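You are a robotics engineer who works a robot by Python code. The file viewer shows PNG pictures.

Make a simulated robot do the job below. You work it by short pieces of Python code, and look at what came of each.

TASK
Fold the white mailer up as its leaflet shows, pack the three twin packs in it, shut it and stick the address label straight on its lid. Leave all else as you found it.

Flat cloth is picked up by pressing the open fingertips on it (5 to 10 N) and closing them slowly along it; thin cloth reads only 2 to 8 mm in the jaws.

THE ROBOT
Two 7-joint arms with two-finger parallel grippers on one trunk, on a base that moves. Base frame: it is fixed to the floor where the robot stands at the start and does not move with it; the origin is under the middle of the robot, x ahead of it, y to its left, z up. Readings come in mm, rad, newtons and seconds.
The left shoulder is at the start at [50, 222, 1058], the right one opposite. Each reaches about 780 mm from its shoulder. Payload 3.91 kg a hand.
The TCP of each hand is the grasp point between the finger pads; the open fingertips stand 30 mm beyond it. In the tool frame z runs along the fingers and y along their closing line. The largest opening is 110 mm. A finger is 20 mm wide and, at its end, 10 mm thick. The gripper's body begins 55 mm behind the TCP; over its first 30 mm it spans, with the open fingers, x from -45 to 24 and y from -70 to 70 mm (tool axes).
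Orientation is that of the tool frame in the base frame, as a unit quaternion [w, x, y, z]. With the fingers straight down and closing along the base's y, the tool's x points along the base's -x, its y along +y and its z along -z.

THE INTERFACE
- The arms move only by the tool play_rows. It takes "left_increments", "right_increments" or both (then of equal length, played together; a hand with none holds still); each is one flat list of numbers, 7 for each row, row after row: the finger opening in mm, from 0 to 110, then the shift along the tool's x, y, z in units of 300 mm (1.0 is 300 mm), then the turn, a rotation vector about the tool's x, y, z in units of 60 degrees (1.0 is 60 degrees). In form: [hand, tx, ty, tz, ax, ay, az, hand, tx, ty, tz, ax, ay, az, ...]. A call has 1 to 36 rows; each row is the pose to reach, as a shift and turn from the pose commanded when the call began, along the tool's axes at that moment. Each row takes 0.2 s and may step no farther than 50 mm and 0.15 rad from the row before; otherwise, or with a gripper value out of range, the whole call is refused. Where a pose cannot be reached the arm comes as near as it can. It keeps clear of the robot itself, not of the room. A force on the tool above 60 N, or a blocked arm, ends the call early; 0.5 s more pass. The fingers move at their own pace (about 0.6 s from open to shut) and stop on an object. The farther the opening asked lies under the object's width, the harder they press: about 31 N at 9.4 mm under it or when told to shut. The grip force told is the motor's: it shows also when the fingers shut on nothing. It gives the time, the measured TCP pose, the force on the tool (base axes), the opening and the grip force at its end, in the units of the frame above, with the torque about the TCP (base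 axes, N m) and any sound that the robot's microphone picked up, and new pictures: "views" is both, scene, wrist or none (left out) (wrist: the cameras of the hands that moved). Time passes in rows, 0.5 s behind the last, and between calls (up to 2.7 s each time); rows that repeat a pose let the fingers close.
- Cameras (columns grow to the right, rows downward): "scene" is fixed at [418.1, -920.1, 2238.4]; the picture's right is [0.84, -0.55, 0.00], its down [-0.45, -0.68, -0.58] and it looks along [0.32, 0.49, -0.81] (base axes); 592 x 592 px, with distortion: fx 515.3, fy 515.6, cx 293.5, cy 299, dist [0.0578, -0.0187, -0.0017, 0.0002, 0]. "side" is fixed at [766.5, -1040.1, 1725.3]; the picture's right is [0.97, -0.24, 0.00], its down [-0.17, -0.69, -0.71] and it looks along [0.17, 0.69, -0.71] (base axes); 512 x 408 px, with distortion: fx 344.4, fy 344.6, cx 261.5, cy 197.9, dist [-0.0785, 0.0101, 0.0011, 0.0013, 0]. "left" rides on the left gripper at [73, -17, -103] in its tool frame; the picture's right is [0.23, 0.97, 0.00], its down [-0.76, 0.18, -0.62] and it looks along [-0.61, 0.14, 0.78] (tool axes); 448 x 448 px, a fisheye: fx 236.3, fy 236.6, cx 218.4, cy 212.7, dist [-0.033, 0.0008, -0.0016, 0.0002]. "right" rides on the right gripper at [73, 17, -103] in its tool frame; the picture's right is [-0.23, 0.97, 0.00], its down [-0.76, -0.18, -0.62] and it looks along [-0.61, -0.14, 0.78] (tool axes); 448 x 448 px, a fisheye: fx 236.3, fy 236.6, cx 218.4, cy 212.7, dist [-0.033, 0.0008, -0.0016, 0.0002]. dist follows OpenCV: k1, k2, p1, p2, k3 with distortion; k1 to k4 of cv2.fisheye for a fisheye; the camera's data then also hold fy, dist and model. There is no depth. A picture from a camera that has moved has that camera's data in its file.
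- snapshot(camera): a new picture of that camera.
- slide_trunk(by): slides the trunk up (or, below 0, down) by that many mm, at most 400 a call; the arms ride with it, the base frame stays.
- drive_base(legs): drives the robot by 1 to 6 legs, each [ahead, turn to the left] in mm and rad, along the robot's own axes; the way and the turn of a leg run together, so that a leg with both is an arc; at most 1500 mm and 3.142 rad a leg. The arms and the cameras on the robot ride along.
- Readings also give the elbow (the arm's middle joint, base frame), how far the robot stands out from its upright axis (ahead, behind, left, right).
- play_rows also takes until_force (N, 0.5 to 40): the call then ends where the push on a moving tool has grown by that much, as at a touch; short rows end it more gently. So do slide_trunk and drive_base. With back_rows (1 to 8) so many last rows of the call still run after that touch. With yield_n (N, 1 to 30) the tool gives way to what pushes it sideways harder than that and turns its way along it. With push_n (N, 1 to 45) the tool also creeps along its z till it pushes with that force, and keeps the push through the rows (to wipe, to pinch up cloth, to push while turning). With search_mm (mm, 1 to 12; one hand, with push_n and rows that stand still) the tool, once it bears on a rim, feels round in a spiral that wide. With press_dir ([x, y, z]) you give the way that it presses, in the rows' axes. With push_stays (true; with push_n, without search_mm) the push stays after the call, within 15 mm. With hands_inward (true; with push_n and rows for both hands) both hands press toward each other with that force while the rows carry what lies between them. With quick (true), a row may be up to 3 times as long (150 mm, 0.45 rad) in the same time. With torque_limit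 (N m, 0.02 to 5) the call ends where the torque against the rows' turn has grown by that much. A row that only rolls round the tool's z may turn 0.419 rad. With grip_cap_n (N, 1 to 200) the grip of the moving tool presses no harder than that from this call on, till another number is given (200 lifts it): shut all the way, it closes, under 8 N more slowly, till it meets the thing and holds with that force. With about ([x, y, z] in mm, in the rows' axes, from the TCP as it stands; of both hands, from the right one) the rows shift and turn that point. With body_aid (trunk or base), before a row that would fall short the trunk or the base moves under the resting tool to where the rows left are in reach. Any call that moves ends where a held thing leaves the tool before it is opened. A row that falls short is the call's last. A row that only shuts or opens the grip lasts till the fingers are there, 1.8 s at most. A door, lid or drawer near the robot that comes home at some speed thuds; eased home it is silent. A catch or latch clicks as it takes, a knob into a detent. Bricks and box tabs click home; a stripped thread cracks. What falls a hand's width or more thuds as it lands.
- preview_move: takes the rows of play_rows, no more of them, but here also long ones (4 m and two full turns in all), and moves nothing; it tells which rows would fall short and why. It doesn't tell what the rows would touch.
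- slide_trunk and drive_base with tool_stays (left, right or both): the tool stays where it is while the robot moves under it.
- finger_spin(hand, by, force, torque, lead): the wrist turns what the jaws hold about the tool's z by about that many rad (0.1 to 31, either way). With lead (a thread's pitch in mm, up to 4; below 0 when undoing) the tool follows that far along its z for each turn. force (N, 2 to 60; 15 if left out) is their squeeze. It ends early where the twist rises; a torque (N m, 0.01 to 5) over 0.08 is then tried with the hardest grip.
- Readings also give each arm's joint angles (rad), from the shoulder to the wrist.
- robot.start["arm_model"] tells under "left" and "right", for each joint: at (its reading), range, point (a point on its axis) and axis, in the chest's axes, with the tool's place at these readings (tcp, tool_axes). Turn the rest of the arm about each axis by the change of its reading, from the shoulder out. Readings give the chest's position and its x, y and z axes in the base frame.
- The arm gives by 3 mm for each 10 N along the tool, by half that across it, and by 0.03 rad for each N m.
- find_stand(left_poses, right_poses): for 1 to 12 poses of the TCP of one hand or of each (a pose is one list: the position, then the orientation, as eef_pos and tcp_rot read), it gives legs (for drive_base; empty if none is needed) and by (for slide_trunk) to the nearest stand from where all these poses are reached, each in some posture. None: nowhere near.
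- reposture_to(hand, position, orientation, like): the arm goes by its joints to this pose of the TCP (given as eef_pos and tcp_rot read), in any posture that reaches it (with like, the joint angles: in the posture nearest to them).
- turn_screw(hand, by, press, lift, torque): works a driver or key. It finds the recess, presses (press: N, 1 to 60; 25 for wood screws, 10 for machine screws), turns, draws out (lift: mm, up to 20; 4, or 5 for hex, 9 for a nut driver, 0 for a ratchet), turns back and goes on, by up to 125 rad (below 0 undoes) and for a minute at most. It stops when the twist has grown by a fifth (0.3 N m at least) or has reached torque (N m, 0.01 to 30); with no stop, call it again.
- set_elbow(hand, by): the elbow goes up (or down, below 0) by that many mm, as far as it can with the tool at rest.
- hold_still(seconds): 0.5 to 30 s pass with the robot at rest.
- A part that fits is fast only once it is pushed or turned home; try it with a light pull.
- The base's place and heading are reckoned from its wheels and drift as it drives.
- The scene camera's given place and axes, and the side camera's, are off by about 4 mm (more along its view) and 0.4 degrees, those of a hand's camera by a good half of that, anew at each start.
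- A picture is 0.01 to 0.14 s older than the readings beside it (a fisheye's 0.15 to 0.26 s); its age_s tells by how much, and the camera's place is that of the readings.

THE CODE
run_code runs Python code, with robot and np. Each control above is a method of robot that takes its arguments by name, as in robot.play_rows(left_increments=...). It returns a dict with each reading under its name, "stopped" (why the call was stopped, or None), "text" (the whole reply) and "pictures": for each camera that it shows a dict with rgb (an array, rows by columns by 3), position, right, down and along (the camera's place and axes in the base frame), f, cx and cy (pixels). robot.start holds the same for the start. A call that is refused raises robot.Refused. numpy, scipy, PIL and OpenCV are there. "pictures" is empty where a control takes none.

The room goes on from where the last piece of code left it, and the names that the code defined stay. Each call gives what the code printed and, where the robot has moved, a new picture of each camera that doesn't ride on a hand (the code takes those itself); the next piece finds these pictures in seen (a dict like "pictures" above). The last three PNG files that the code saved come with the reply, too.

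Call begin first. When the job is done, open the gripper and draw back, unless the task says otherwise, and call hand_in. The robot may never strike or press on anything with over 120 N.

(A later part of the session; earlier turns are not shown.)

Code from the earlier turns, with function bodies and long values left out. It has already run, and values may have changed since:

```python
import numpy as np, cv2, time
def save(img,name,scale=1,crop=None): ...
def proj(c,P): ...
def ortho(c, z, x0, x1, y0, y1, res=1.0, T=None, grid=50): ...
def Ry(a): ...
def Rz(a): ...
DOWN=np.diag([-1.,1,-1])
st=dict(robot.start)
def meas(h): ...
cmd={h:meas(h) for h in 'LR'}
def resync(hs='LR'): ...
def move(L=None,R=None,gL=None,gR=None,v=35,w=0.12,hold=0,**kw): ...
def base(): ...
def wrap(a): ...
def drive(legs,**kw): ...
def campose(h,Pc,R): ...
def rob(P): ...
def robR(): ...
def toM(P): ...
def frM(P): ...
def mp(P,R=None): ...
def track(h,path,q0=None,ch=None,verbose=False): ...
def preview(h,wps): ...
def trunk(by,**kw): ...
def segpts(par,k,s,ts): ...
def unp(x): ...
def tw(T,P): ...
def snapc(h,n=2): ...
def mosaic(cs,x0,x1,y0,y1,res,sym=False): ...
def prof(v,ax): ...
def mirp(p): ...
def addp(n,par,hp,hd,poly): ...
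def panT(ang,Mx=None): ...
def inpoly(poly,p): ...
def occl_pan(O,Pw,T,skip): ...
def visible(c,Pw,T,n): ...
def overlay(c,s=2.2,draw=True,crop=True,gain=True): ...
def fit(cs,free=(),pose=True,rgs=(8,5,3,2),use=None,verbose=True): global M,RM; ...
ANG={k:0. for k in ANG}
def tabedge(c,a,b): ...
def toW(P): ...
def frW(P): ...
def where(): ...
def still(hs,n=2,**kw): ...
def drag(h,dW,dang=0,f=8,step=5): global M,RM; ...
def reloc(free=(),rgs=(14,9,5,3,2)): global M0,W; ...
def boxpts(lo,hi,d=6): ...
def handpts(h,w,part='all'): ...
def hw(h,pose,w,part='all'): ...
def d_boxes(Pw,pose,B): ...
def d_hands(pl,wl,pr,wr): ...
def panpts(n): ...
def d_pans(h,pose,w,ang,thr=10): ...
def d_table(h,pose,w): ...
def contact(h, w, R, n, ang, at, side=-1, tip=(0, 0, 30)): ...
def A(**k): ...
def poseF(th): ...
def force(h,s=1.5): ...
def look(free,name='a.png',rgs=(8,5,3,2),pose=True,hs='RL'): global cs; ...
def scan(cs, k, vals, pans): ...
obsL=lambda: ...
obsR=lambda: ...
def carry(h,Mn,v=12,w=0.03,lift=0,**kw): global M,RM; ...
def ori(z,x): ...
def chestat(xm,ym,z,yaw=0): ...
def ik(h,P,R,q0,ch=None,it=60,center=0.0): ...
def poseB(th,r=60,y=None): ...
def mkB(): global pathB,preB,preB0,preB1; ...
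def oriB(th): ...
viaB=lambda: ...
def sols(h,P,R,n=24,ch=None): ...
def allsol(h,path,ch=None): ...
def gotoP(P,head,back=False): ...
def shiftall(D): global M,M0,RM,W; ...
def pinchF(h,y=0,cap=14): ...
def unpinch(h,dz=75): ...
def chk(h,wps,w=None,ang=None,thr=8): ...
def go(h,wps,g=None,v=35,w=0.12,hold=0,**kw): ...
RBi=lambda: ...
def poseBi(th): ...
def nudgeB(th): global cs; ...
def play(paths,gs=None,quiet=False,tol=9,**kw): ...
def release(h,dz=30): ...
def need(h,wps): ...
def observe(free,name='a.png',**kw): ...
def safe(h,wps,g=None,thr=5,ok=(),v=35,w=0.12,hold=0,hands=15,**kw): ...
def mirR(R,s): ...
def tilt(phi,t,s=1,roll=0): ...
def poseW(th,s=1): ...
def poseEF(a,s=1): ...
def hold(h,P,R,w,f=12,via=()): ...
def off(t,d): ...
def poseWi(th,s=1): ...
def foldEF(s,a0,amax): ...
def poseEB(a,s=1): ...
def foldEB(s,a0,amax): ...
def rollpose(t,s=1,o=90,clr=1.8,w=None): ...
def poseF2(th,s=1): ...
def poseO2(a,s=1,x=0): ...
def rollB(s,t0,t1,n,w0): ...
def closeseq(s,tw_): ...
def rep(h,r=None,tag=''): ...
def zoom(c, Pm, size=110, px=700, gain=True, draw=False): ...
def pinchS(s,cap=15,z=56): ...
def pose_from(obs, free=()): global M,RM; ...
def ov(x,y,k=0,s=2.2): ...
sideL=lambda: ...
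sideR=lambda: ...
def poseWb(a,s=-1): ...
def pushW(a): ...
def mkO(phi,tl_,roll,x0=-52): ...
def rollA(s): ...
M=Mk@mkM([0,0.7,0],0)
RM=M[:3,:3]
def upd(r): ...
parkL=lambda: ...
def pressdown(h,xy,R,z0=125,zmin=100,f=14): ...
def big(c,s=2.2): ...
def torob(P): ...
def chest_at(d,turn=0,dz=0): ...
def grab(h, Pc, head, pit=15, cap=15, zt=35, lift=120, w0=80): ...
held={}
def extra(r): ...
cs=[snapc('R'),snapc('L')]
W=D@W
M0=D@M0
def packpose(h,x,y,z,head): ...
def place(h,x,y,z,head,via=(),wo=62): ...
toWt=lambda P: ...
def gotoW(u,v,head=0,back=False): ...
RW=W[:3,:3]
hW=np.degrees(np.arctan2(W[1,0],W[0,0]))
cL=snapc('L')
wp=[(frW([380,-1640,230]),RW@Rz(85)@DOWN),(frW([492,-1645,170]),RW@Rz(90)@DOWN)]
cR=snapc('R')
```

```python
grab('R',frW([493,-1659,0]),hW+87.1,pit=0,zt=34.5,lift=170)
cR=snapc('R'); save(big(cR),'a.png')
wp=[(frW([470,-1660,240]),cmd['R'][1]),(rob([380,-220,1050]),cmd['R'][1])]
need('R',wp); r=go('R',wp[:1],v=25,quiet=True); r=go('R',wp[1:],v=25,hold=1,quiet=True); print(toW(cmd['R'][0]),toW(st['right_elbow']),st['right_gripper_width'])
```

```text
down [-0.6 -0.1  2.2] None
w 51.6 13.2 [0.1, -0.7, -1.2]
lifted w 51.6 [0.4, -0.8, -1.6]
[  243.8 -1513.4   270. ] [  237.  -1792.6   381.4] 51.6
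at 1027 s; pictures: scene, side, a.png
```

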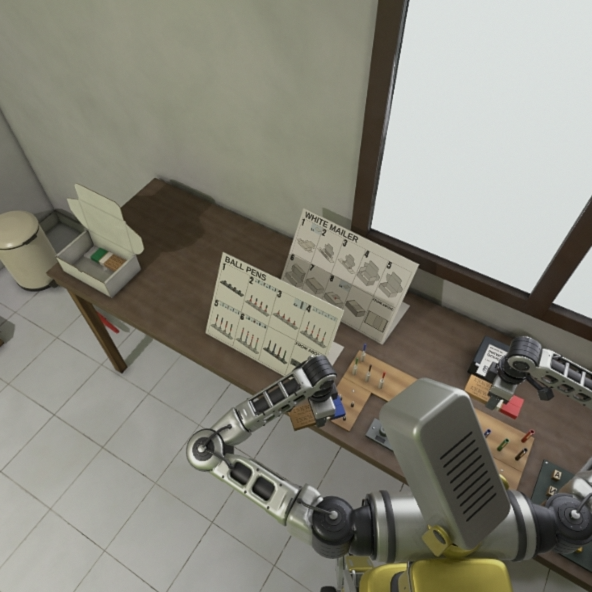

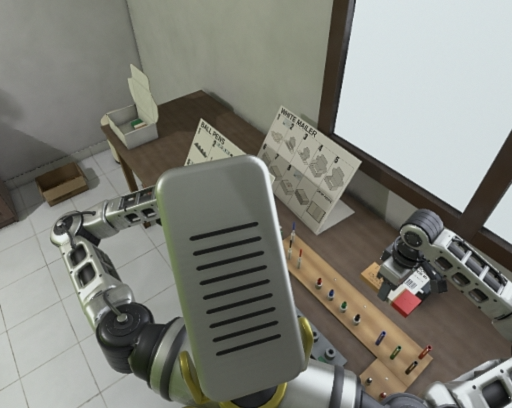

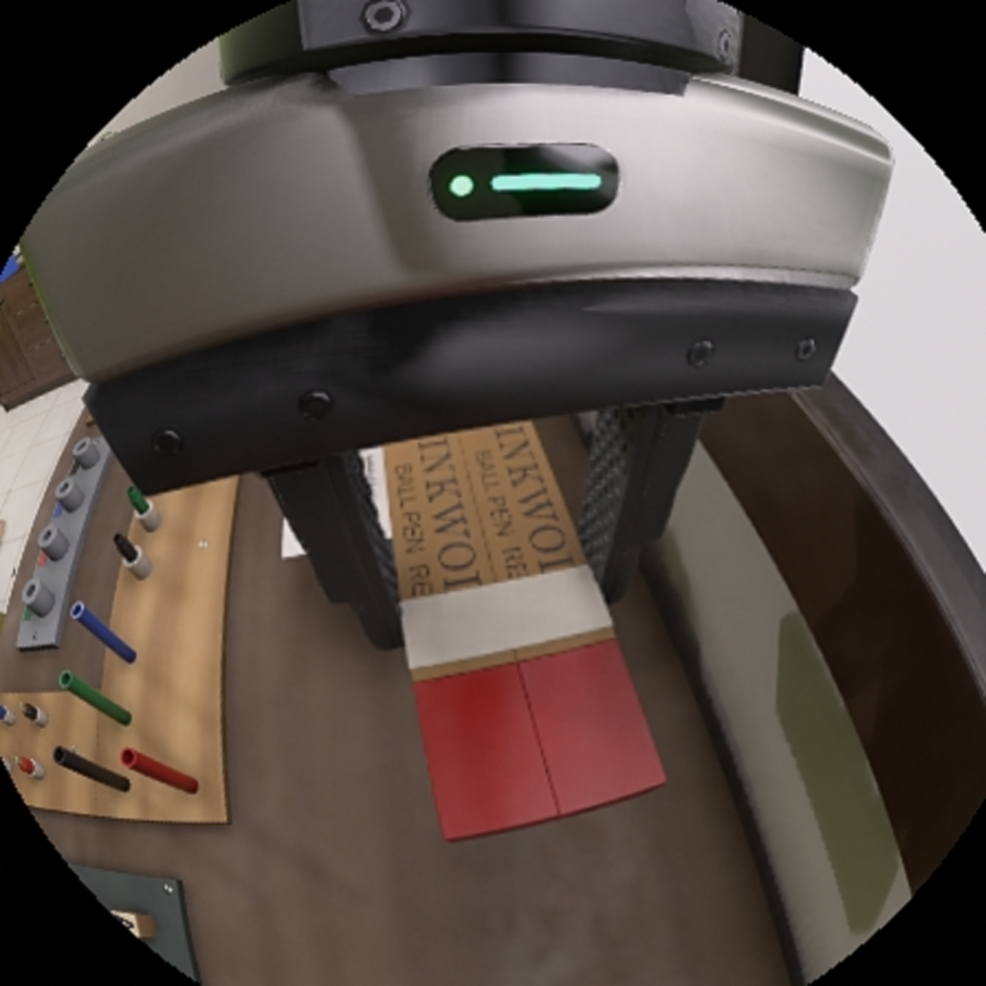

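```python
trunk(85); drive([[-330,0]]); where()
tL=(rob([340,250,1130]),robR()@Rz(-70)@DOWN); tR=(rob([340,-250,1130]),robR()@Rz(70)@DOWN)
need('L',[tL]);need('R',[tR]); move(L=tL,R=tR,hold=1,quiet=True,v=20,w=0.06); resync(); print(st['left_elbow'],st['right_elbow'])
gotoW(-520,-140,0); where(); print(st['left_gripper_width'],st['right_gripper_width'])
cs=[snapc('R'),snapc('L')]; save(np.vstack([overlay(c) for c in cs]),'a.png')
```

```text
chest [848.3, -877.1, 1239.6] None
base [  659.7 -1140.6] 54.201807419375875 T [ -370. -1631.] stands [440.0, 293.0, 540.0, 522.0] None 
box in W [ 108.5 -163.2] 0.57 robot in W [ -474.5 -1676.3] 29.9 robot in M [ -598.  -1507.2]
[381.5, -698.9, 1228.0] [1163.3, -1270.0, 1235.5]
Traceback (most recent call last):
  File "code140", line 4, in <module>
    gotoW(-520,-140,0); where(); print(st['left_gripper_width'],st['right_gripper_width'])
    ~~~~~^^^^^^^^^^^^^
  File "code132", line 2, in gotoW
    hW=np.arctan2(W[1,0],W[0,0]); return gotoP(frW([u,v,0]),hW+np.radians(head),back)
                                         ~~~~~^^^^^^^^^^^^^^^^^^^^^^^^^^^^^^^^^^^^^^^
  File "code45", line 6, in gotoP
    return drive([[0,wrap(a-b[2])],[d,0],[0,wrap(head-a)]])
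  File "code6", line 10, in drive
    r=upd(robot.drive_base(legs=[[float(a),float(b)] for a,b in legs],**kw)); resync()
          ~~~~~~~~~~~~~~~~^^^^^^^^^^^^^^^^^^^^^^^^^^^^^^^^^^^^^^^^^^^^^^^^^
Refused: 1537.2293014381255 is not a number from -1500 to 1500
at 1032 s; pictures: scene, side
```

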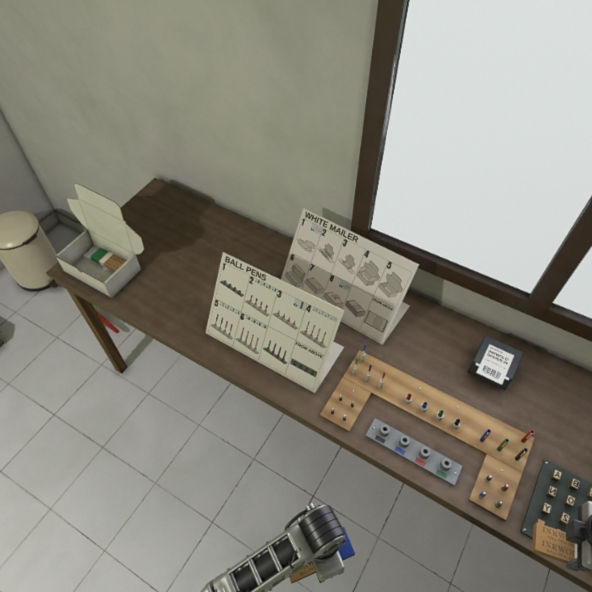

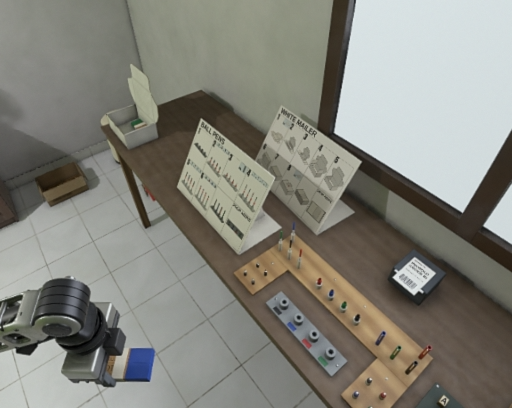

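```python
def gotoW(u,v,head=0):
    hW_=np.arctan2(W[1,0],W[0,0]); P=frW([u,v,0])[:2]
    for frac in (0.55,1.0):
        b=base(); t=P-b[:2]; a=np.arctan2(t[1],t[0]); d=np.linalg.norm(t)*frac
        r=drive([[0,wrap(a-b[2])],[d,0]])
        if r['stopped']: raise RuntimeError(r['stopped'])
    return drive([[0,wrap(hW_+np.radians(head)-base()[2])]])
gotoW(-520,-150,0); where(); print(st['left_gripper_width'],st['right_gripper_width'])
cs=[snapc('R'),snapc('L')]; save(np.vstack([overlay(c) for c in cs]),'a.png')
```

```text
base [ 314.9 -383.2] 114.30508012859924 T [-369.7 -798.8] stands [403.0, 293.0, 550.0, 551.0] None 
base [ -5.2 225.3] 117.45634800181875 T [-408.6 -112.4] stands [403.0, 293.0, 551.0, 551.0] None 
base [ -5.7 229. ] 27.330086827740267 T [-407.5 -108.8] stands [403.0, 293.0, 551.0, 551.0] None 
box in W [ 108.5 -163.2] 0.57 robot in W [-516.8 -154.2] 3.0 robot in M [-625.2   15.2]
51.9 51.6
at 1048 s; pictures: scene, side, a.png
```

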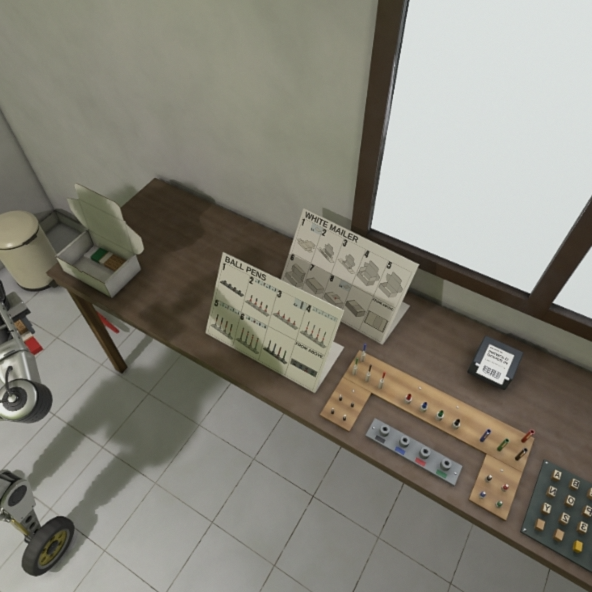

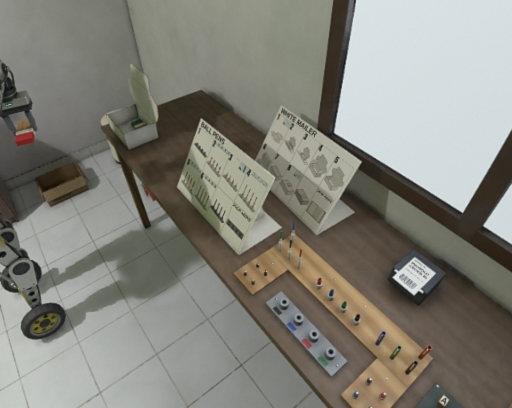

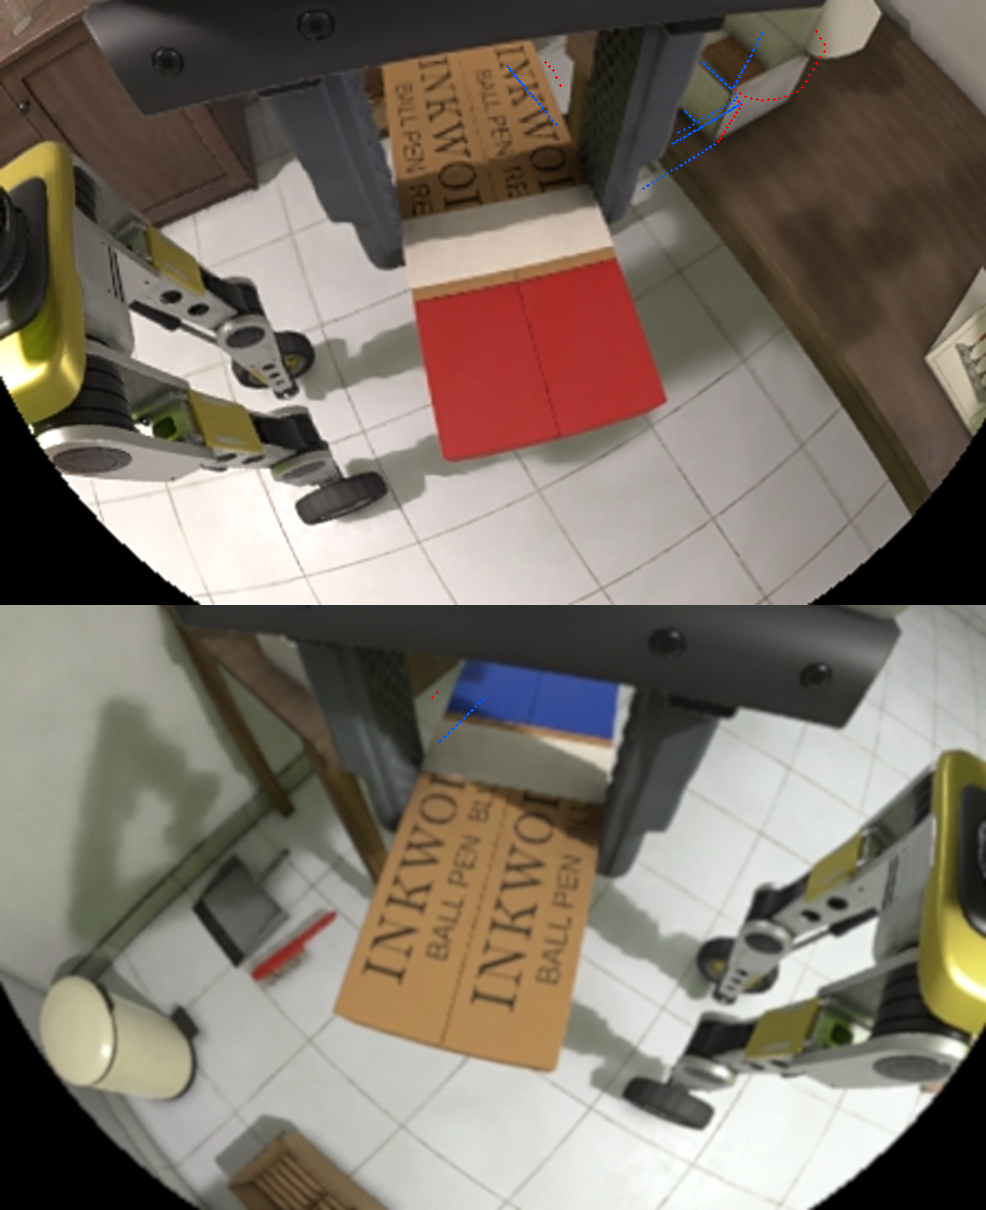

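```python
Mo=M.copy()
c=cs[0]
pose_from([(c,np.array(ov(716,140,0)),'oR',(-74.5,-115.3)),(c,np.array(ov(793,99,0)),'oR',(74.5,-115.3)),(c,np.array(ov(808,56,0)),'oR',(74.5,-193))])
D=M@np.linalg.inv(Mo); W=D@W; M0=D@M0; where()
save(overlay(c),'a.png')
```

```text
manual fit [ 0.1 -0.   2.4  1.2 -2.4 -0.9]
box in W [ 261.9 -160.2] -0.66 robot in W [-516.8 -154.2] 3.0 robot in M [-778.7   -2.9]
box in W [ 108.5 -163.2] 0.57 robot in W [-670.1 -173.9] 4.2 robot in M [-778.7   -2.9]
at 1048 s; pictures: a.png
```

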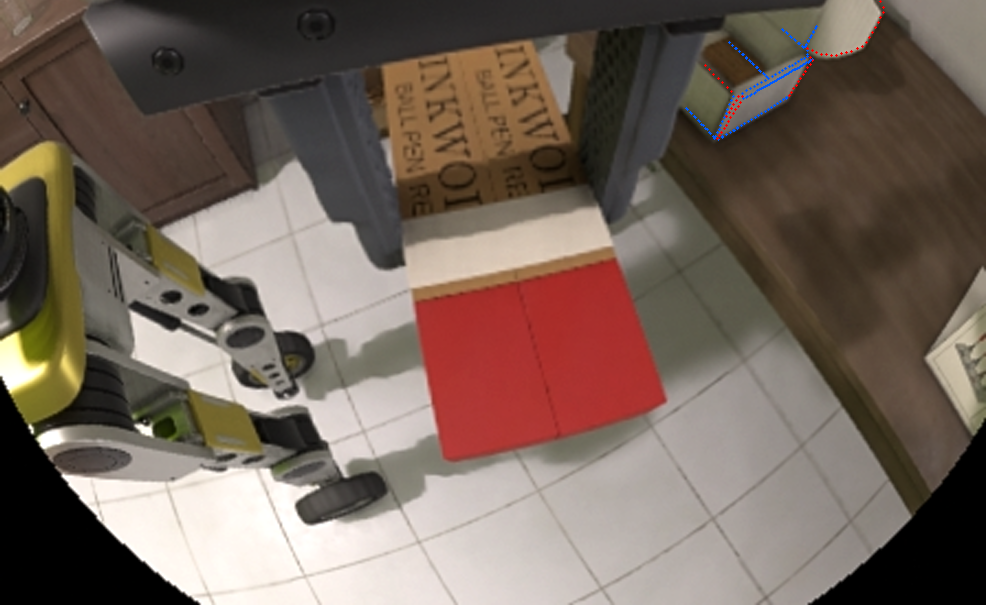

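```python
_visible=visible
def visible(c,Pw,T,n):
    uv,ok=_visible(c,Pw,T,n); h=c.get('hand')
    if h in held and held[h] is not None:
        Tt=np.eye(4);Tt[:3,:3]=c['tcp'][1];Tt[:3,3]=c['tcp'][0]
        pts=tw(Tt@held[h],np.array([[x,y,z] for x in np.linspace(-70,70,9) for y in(-29,0,29) for z in(-2,23)]))
        hull=cv2.convexHull(proj(c,pts).astype(np.float32))
        ok=ok&np.array([cv2.pointPolygonTest(hull,(float(u[0]),float(u[1])),True)<-4 for u in uv])
    return uv,ok
drive([[0,np.radians(-2)],[335,0]]); drive([[0,wrap(np.arctan2(W[1,0],W[0,0])-base()[2])]]); trunk(-100); where()
vR=campose('R',frM([-150,-290,290]),RM@Rz(95)@Ry(-10)@DOWN); vL=campose('L',frM([-150,290,290]),RM@Rz(-95)@Ry(-10)@DOWN)
print(toM(cmd['R'][0]),toM(vR[0]),toM(cmd['L'][0]),toM(vL[0]))
safe('R',[vR],thr=30,hold=2,w=0.08); safe('L',[vL],thr=30,hold=2,w=0.08)
cs=[snapc('R'),snapc('L')]; save(np.vstack([overlay(c) for c in cs]),'a.png')
```

```text
base [290.  372.1] 25.38203032429547 T [ -79.1 -101.2] stands [404.0, 293.0, 550.0, 551.0] None 
base [295.4 365.1] 22.918311805232932 T [ -77.1 -109.8] stands [403.0, 293.0, 551.0, 551.0] None 
chest [293.6, 369.3, 1141.1] None
box in W [ 108.5 -163.2] 0.57 robot in W [-339.8 -166.8] -0.2 robot in M [-448.3    0.9]
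[-108.6 -252.2  249.3] [-140.9 -199.1  201.2] [-106.4  249.1  249. ] [-140.9  199.1  201.2]
at 1057 s; pictures: scene, side, a.png
```

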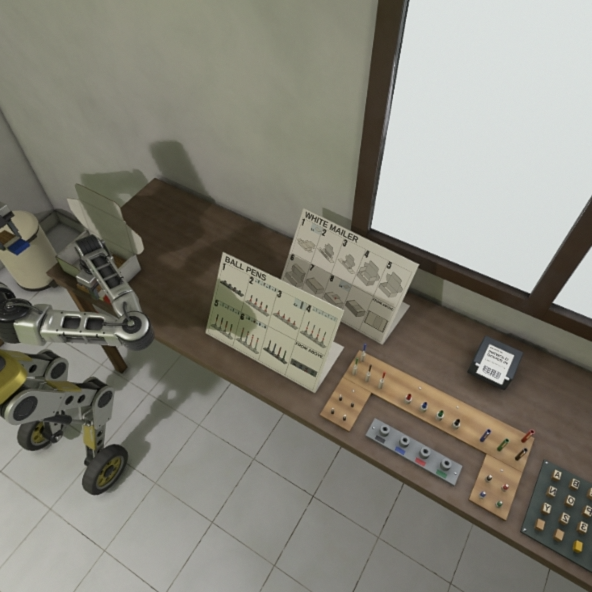

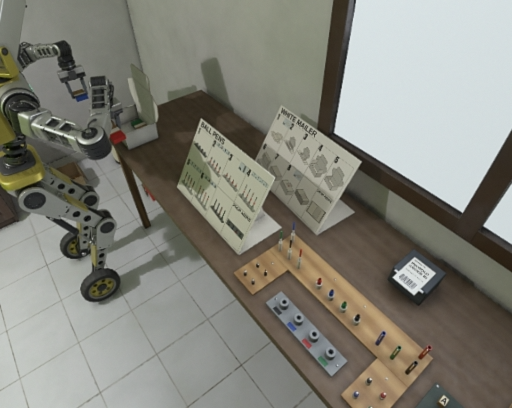

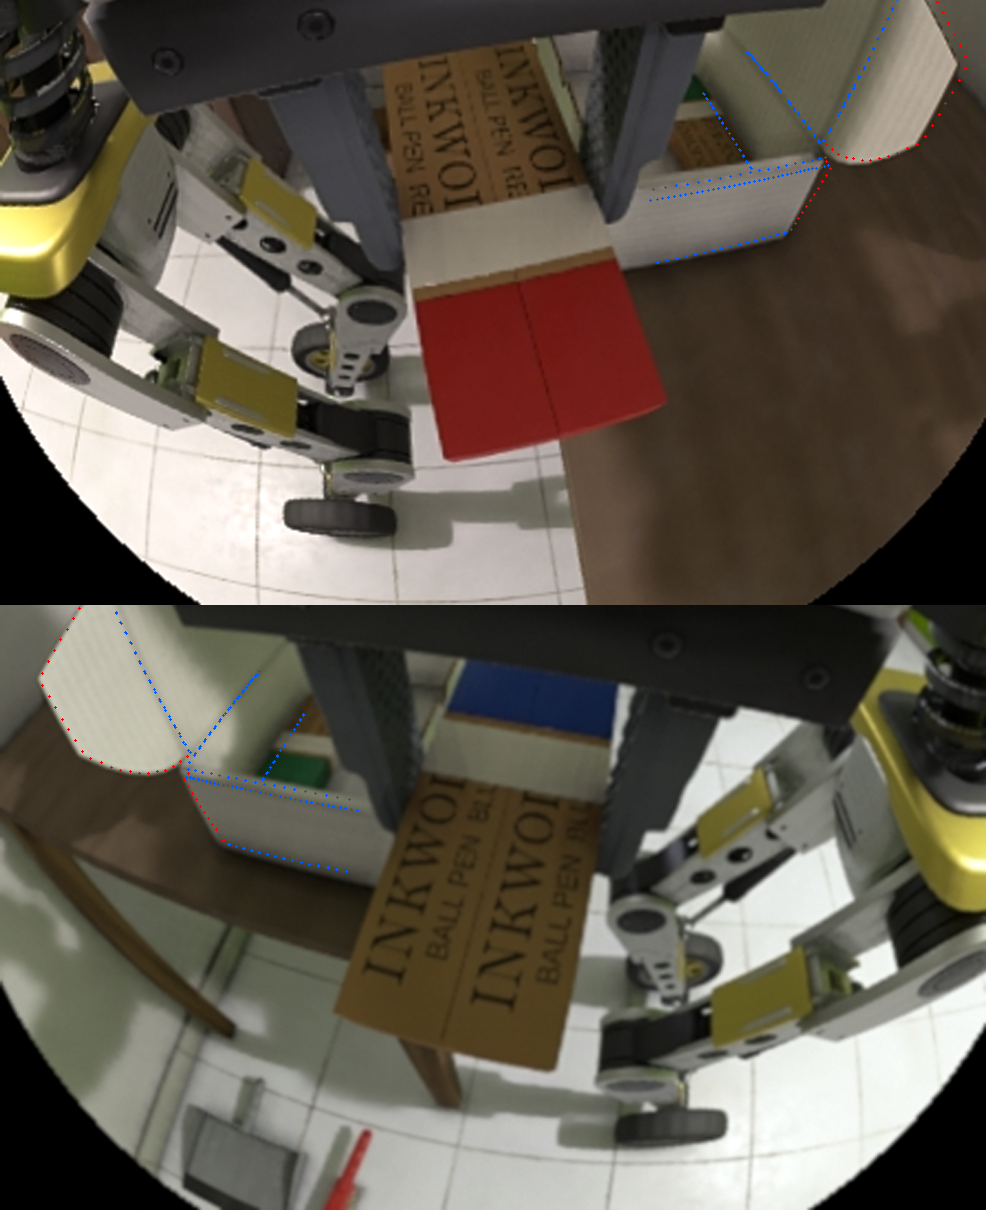

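```python
Mo=M.copy(); fit(cs,[],rgs=(5,3,2)); D=M@np.linalg.inv(Mo); print(M[:2,3]-Mo[:2,3]); W=D@W; M0=D@M0; where()
safe('L',[(frM([-150,290,220]),cmd['L'][1])],thr=20)
safe('R',[packpose('R',-60,-100,150,90),packpose('R',-26,0,112,90)],thr=5,hold=2,v=25)
c=snapc('R'); save(overlay(c),'a.png'); save(ortho(c,20,-90,90,-130,130,0.33,M,20),'b.png')
```

```text
fit n 69 med 0.59 pose vs M0 [-59.3 149.7] 2.63 {}
[-4.6  1.5]
box in W [ 108.5 -163.2] 0.57 robot in W [-335.6 -185.4] 1.8 robot in M [-444.4  -17.8]
at 1061 s; pictures: scene, side, a.png, b.png
```

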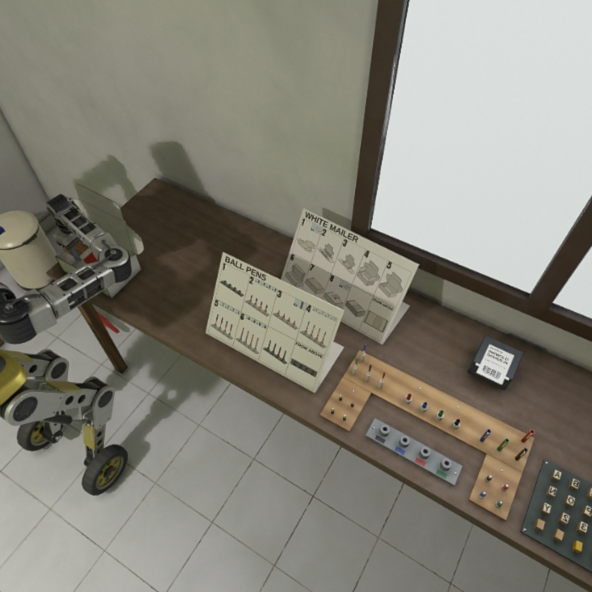

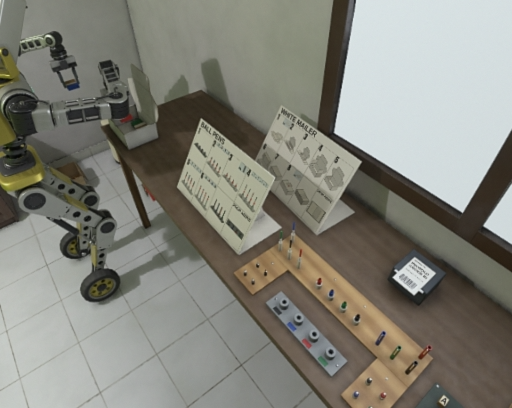

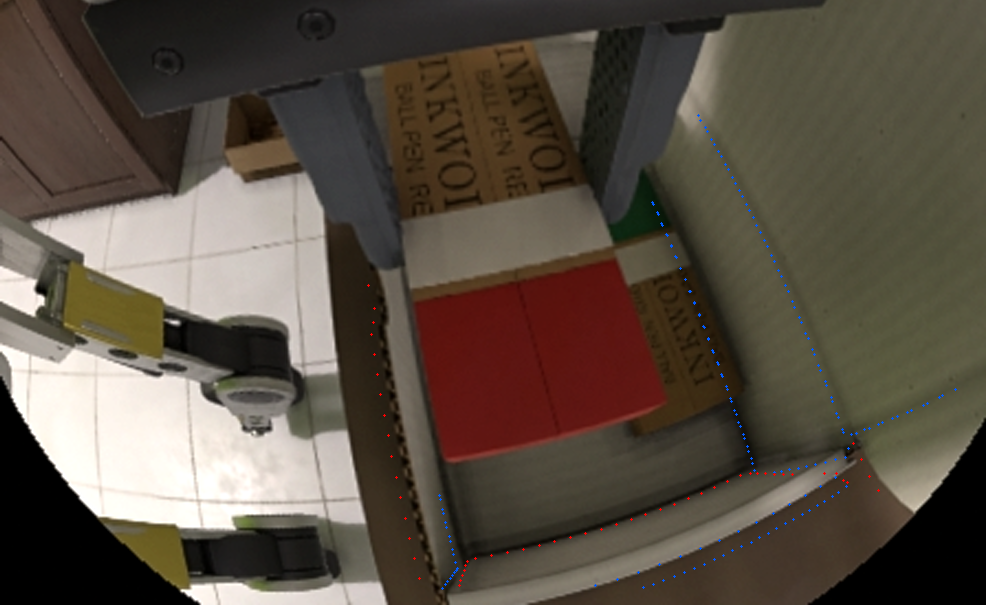

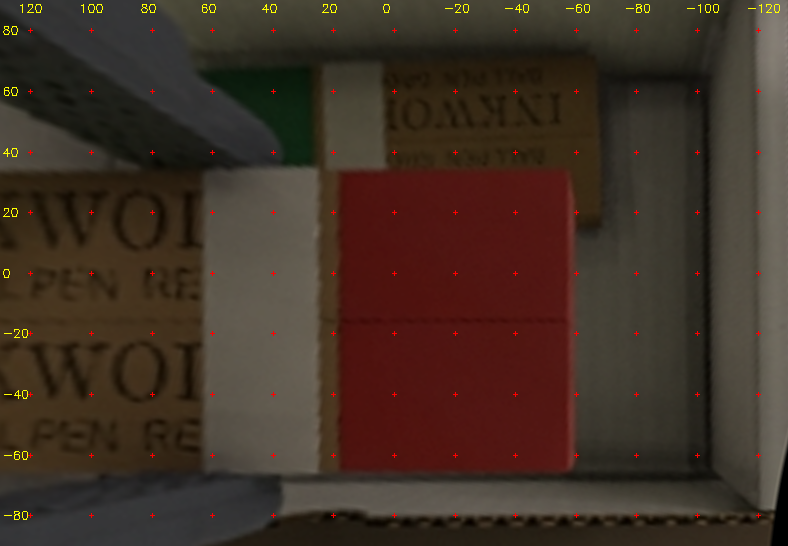

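```python
ANG['F']=89.5
place('R',-23,0,0,90,wo=57); held['R']=None
safe('R',[mp([-60,-120,190],Rz(80)@DOWN),campose('R',frM([-90,-330,280]),RM@Rz(65)@Ry(-20)@DOWN)],g=57,thr=8,hold=1)
move(gR=110,hold=3,quiet=True); resync('R')
safe('L',[packpose('L',-60,110,150,-90),packpose('L',-15,5,125,-90)],thr=5,hold=1,v=25)
place('L',8,0,20,-90,wo=62); held['L']=None
c=snapc('L'); save(overlay(c),'a.png')
```

```text
52 {'base': 6.5, 'F': 8.3}
57 {'base': 6.5, 'F': 5.9}
F [-0.9 -0.9 -1.4] [-23.   -0.9  43.8]
touch at [-23.4  -0.8  36.6] expected [-23.7   0.3  36.7] True
52 {}
62 {}
F [0.8 0.  0.3] [ 6.4 -1.3 60.1]
touch at [ 5.9 -2.2 52.3] expected [ 6.9 -1.  53.2] True
at 1088 s; pictures: scene, side, a.png
```

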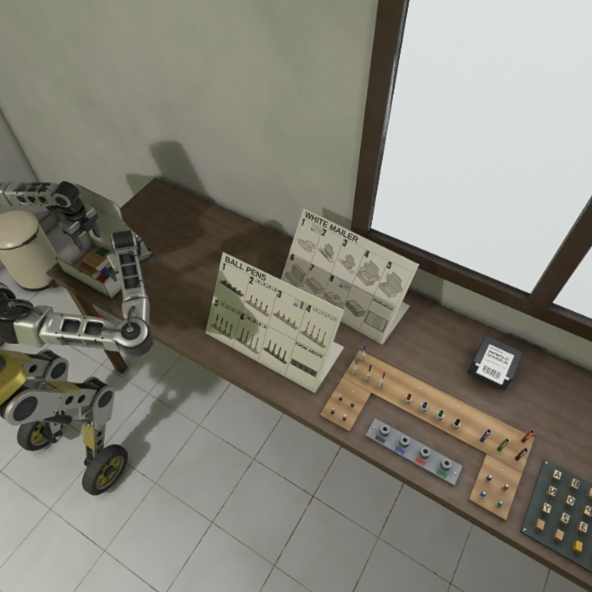

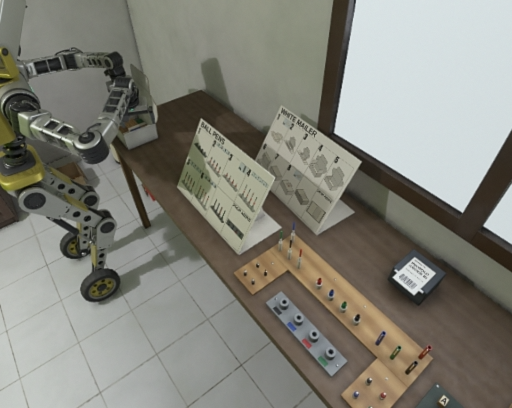

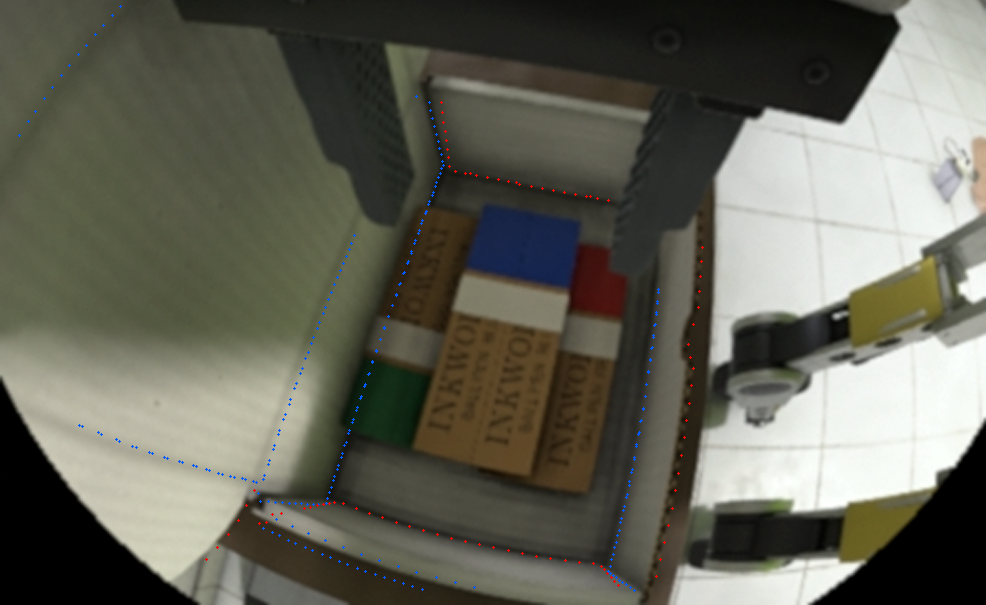

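```python
safe('L',[mp([-20,40,170],Rz(-90)@DOWN),(frM([-30,200,200]),sideL()[1]),sideL()],thr=8,hold=1)
safe('R',[sideR()],thr=8,hold=1)
ANG.update(oL=88,oR=88,B=88)
observe(['lid','wL','wR','oL','oR'],name=None); cs1=cs
fR=campose('R',frM([-130,-300,260]),RM@Rz(55)@Ry(-48)@DOWN); fL=campose('L',frM([-130,300,260]),RM@Rz(-55)@Ry(-48)@DOWN)
print(toM(fR[0]))
safe('R',[fR],thr=15,hold=2); safe('L',[fL],thr=15,hold=2)
cs2=[snapc('R',4),snapc('L',4)]
fit(cs1+cs2,['lid','wL','wR','oL','oR','flap','F','B'],rgs=(6,4,3,2)); where()
save(np.vstack([overlay(c) for c in cs2]),'a.png'); save(np.vstack([overlay(c) for c in cs1]),'b.png')
```

```text
fit n 99 med 0.2 pose vs M0 [-55.7 147.3] 4.37 {'lid': np.float64(-7.3), 'wL': np.float64(-0.2), 'wR': np.float64(6.1), 'oL': np.float64(85.3), 'oR': np.float64(85.0)}
box in W [ 108.3 -162.8] 0.32 robot in W [-335.6 -185.4] 1.8 robot in M [-444.   -20.1]
[ -44.2 -207.   245.3]
fit n 377 med 0.34 pose vs M0 [-55.2 147.7] 4.56 {'lid': np.float64(-3.2), 'wL': np.float64(1.3), 'wR': np.float64(6.4), 'oL': np.float64(86.3), 'oR': np.float64(86.2), 'flap': np.float64(10.3), 'F': np.float64(90.3), 'B': np.float64(85.9)}
box in W [ 108.8 -162.4] 0.51 robot in W [-335.6 -185.4] 1.8 robot in M [-444.7  -19. ]
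at 1095 s; pictures: scene, side, a.png, b.png
```

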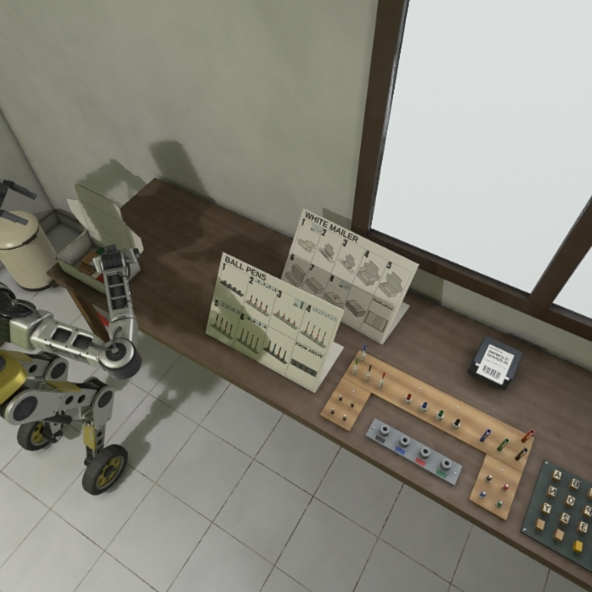

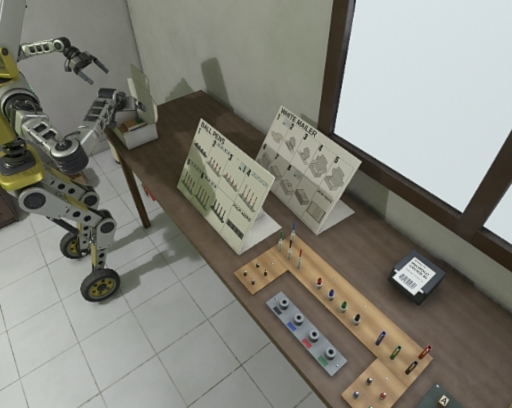

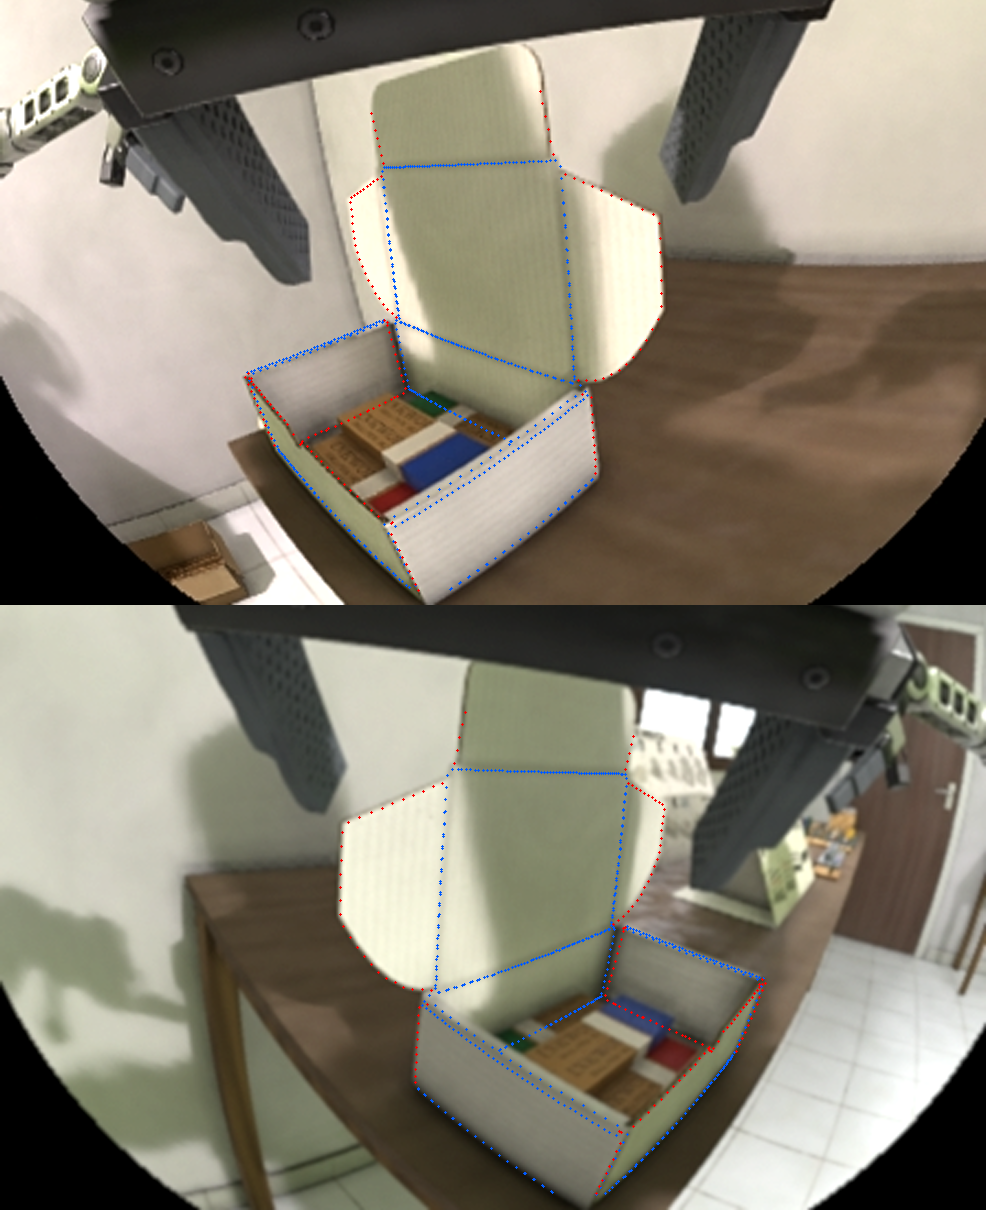

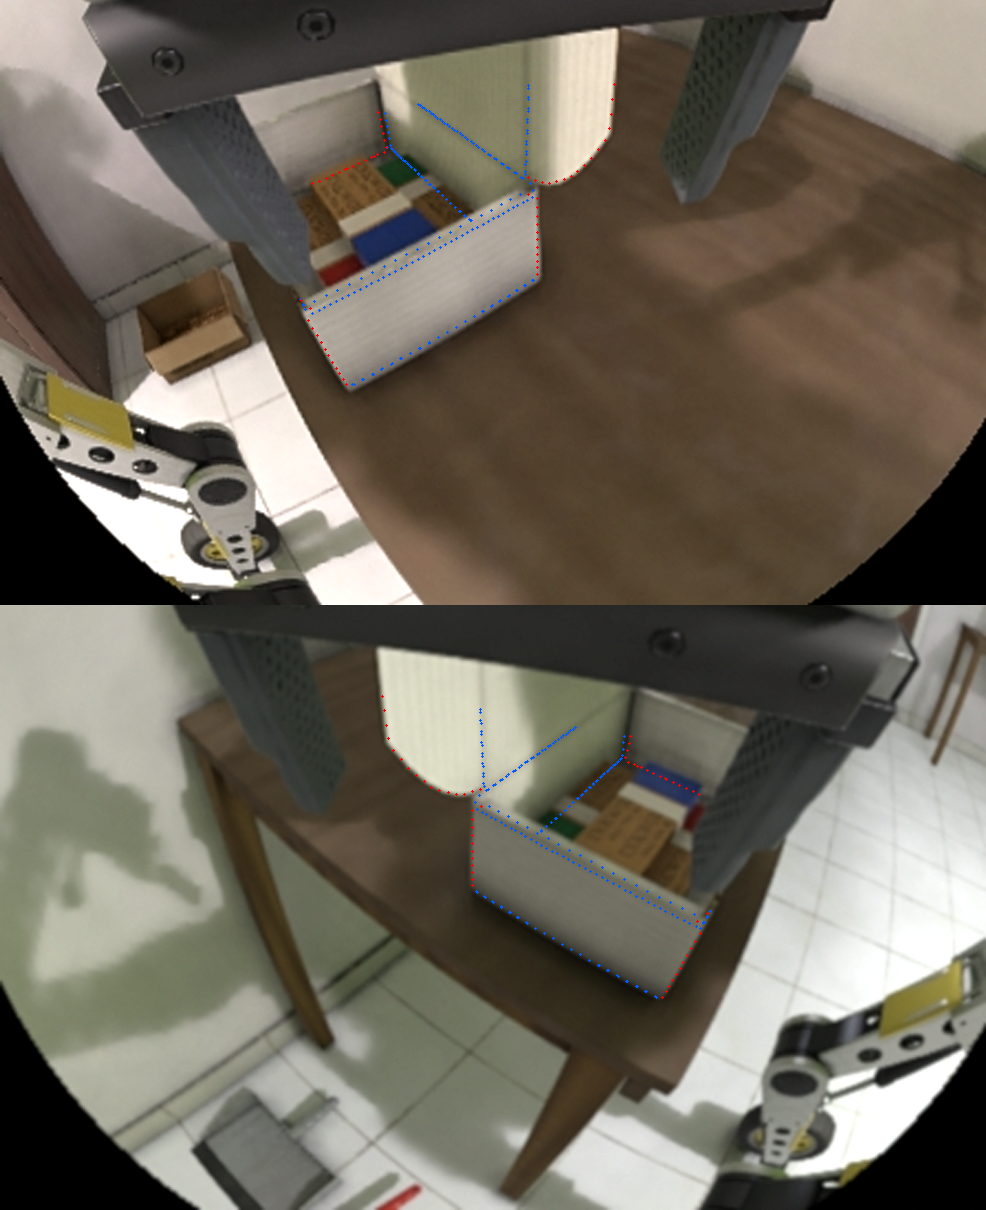

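```python
def panpose(n,tip,zdir,xdir,ang=None,back=0,zoff=-1.2):
    T=panT(ang or ANG)[n]; z=np.array(zdir,float); z/=np.linalg.norm(z); x=np.array(xdir,float); x-=z*(x@z); x/=np.linalg.norm(x); Rl=np.c_[x,np.cross(z,x),z]
    return tw(T,np.array([tip[0],tip[1],zoff])-z*(30+back)),T[:3,:3]@Rl
pinL=lambda back=0: panpose('lid',(255,78),(-.5,-.866,0),(-.866,.5,0),back=back)
print(toM(pinL()[0]),d_pans('L',pinL(),30,ANG,20)); chk('L',[pinL(90),pinL()],30)
print(preview('L',[pinL(90),pinL()]))
def poseFl(a,y=10): return contact('R',0,RM@Ry(-np.interp(a,[0,60,120],[0,5,20]))@DOWN,'flap',A(flap=a),(350,y))
for a in (0,10,30,50,70,90,110,118):
    p_=poseFl(a); print(a,toM(p_[0]),d_pans('R',p_,0,A(flap=a),15),round(d_hands(pinL(),3,p_,0)),d_pans('L',pinL(),3,A(flap=a),12))
print(track('R',[poseFl(a) for a in range(0,120,10)])[0])
```

```text
[ 94.2 104.  194.2] {'lid': 13.8, 'flap': 18.9, 'wL': 13.1, 'wL/body': 8.2}
chk L {} table 172 hands 269 ik [0.0, 0.0, 0.39]
every row is in reach
0 [117.1  10.  302. ] {'flap': -0.2} 100 {'lid': 0.3, 'wL': -0.4, 'wL/body': 8.2}
10 [105.2  10.  304.5] {'flap': 0.1} 101 {'lid': 0.3, 'wL': -0.4, 'wL/body': 8.2}
30 [ 83.9  10.  303.7] {'flap': 0.1} 99 {'lid': 0.3, 'wL': -0.4, 'wL/body': 8.2}
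50 [ 63.6  10.  295.2] {'flap': 1.3} 93 {'lid': 0.3, 'wL': -0.4, 'wL/body': 8.2}
70 [ 46.6  10.  279.5] {'flap': 0.3} 84 {'lid': 0.3, 'wL': -0.4, 'wL/body': 8.2}
90 [ 35.7  10.  258.9] {'flap': 0.1} 74 {'lid': 0.3, 'wL': -0.4, 'wL/body': 8.2}
110 [ 33.1  10.  236.2] {'flap': 0.1} 65 {'lid': 0.3, 'flap': 7.1, 'wL': -0.4, 'wL/body': 8.2}
118 [ 34.3  10.  227.7] {'flap': 0.1} 62 {'lid': 0.3, 'flap': 4.8, 'wL': -0.4, 'wL/body': 8.2}
[0.16, 0.02, 0.18]
at 1095 s; pictures: scene, side
```

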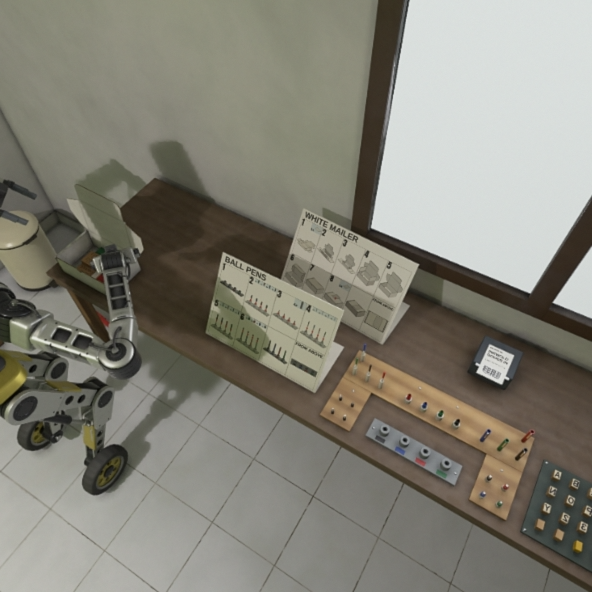

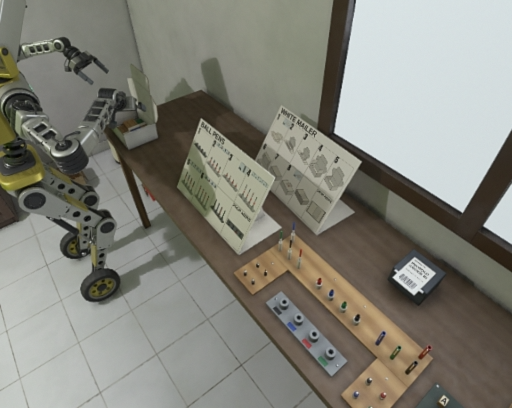

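```python
safe('L',[(frM([20,240,270]),pinL()[1]),pinL(95)],thr=12,hold=1)
move(gL=34,hold=3,quiet=True); e=cmd['L'][0]-meas('L')[0]
safe('L',[(pinL()[0]+e,pinL()[1])],thr=5,hold=2,v=12); f0=np.zeros(3); rep('L')
cs=[snapc('R'),snapc('L')]; save(np.vstack([overlay(c) for c in cs]),'a.png')
```

```text
pos [ 94.1 104.  193.1] w 34.2 gf 0.1 F [ 0.   0.  -0.3]
at 1104 s; pictures: scene, side, a.png
```

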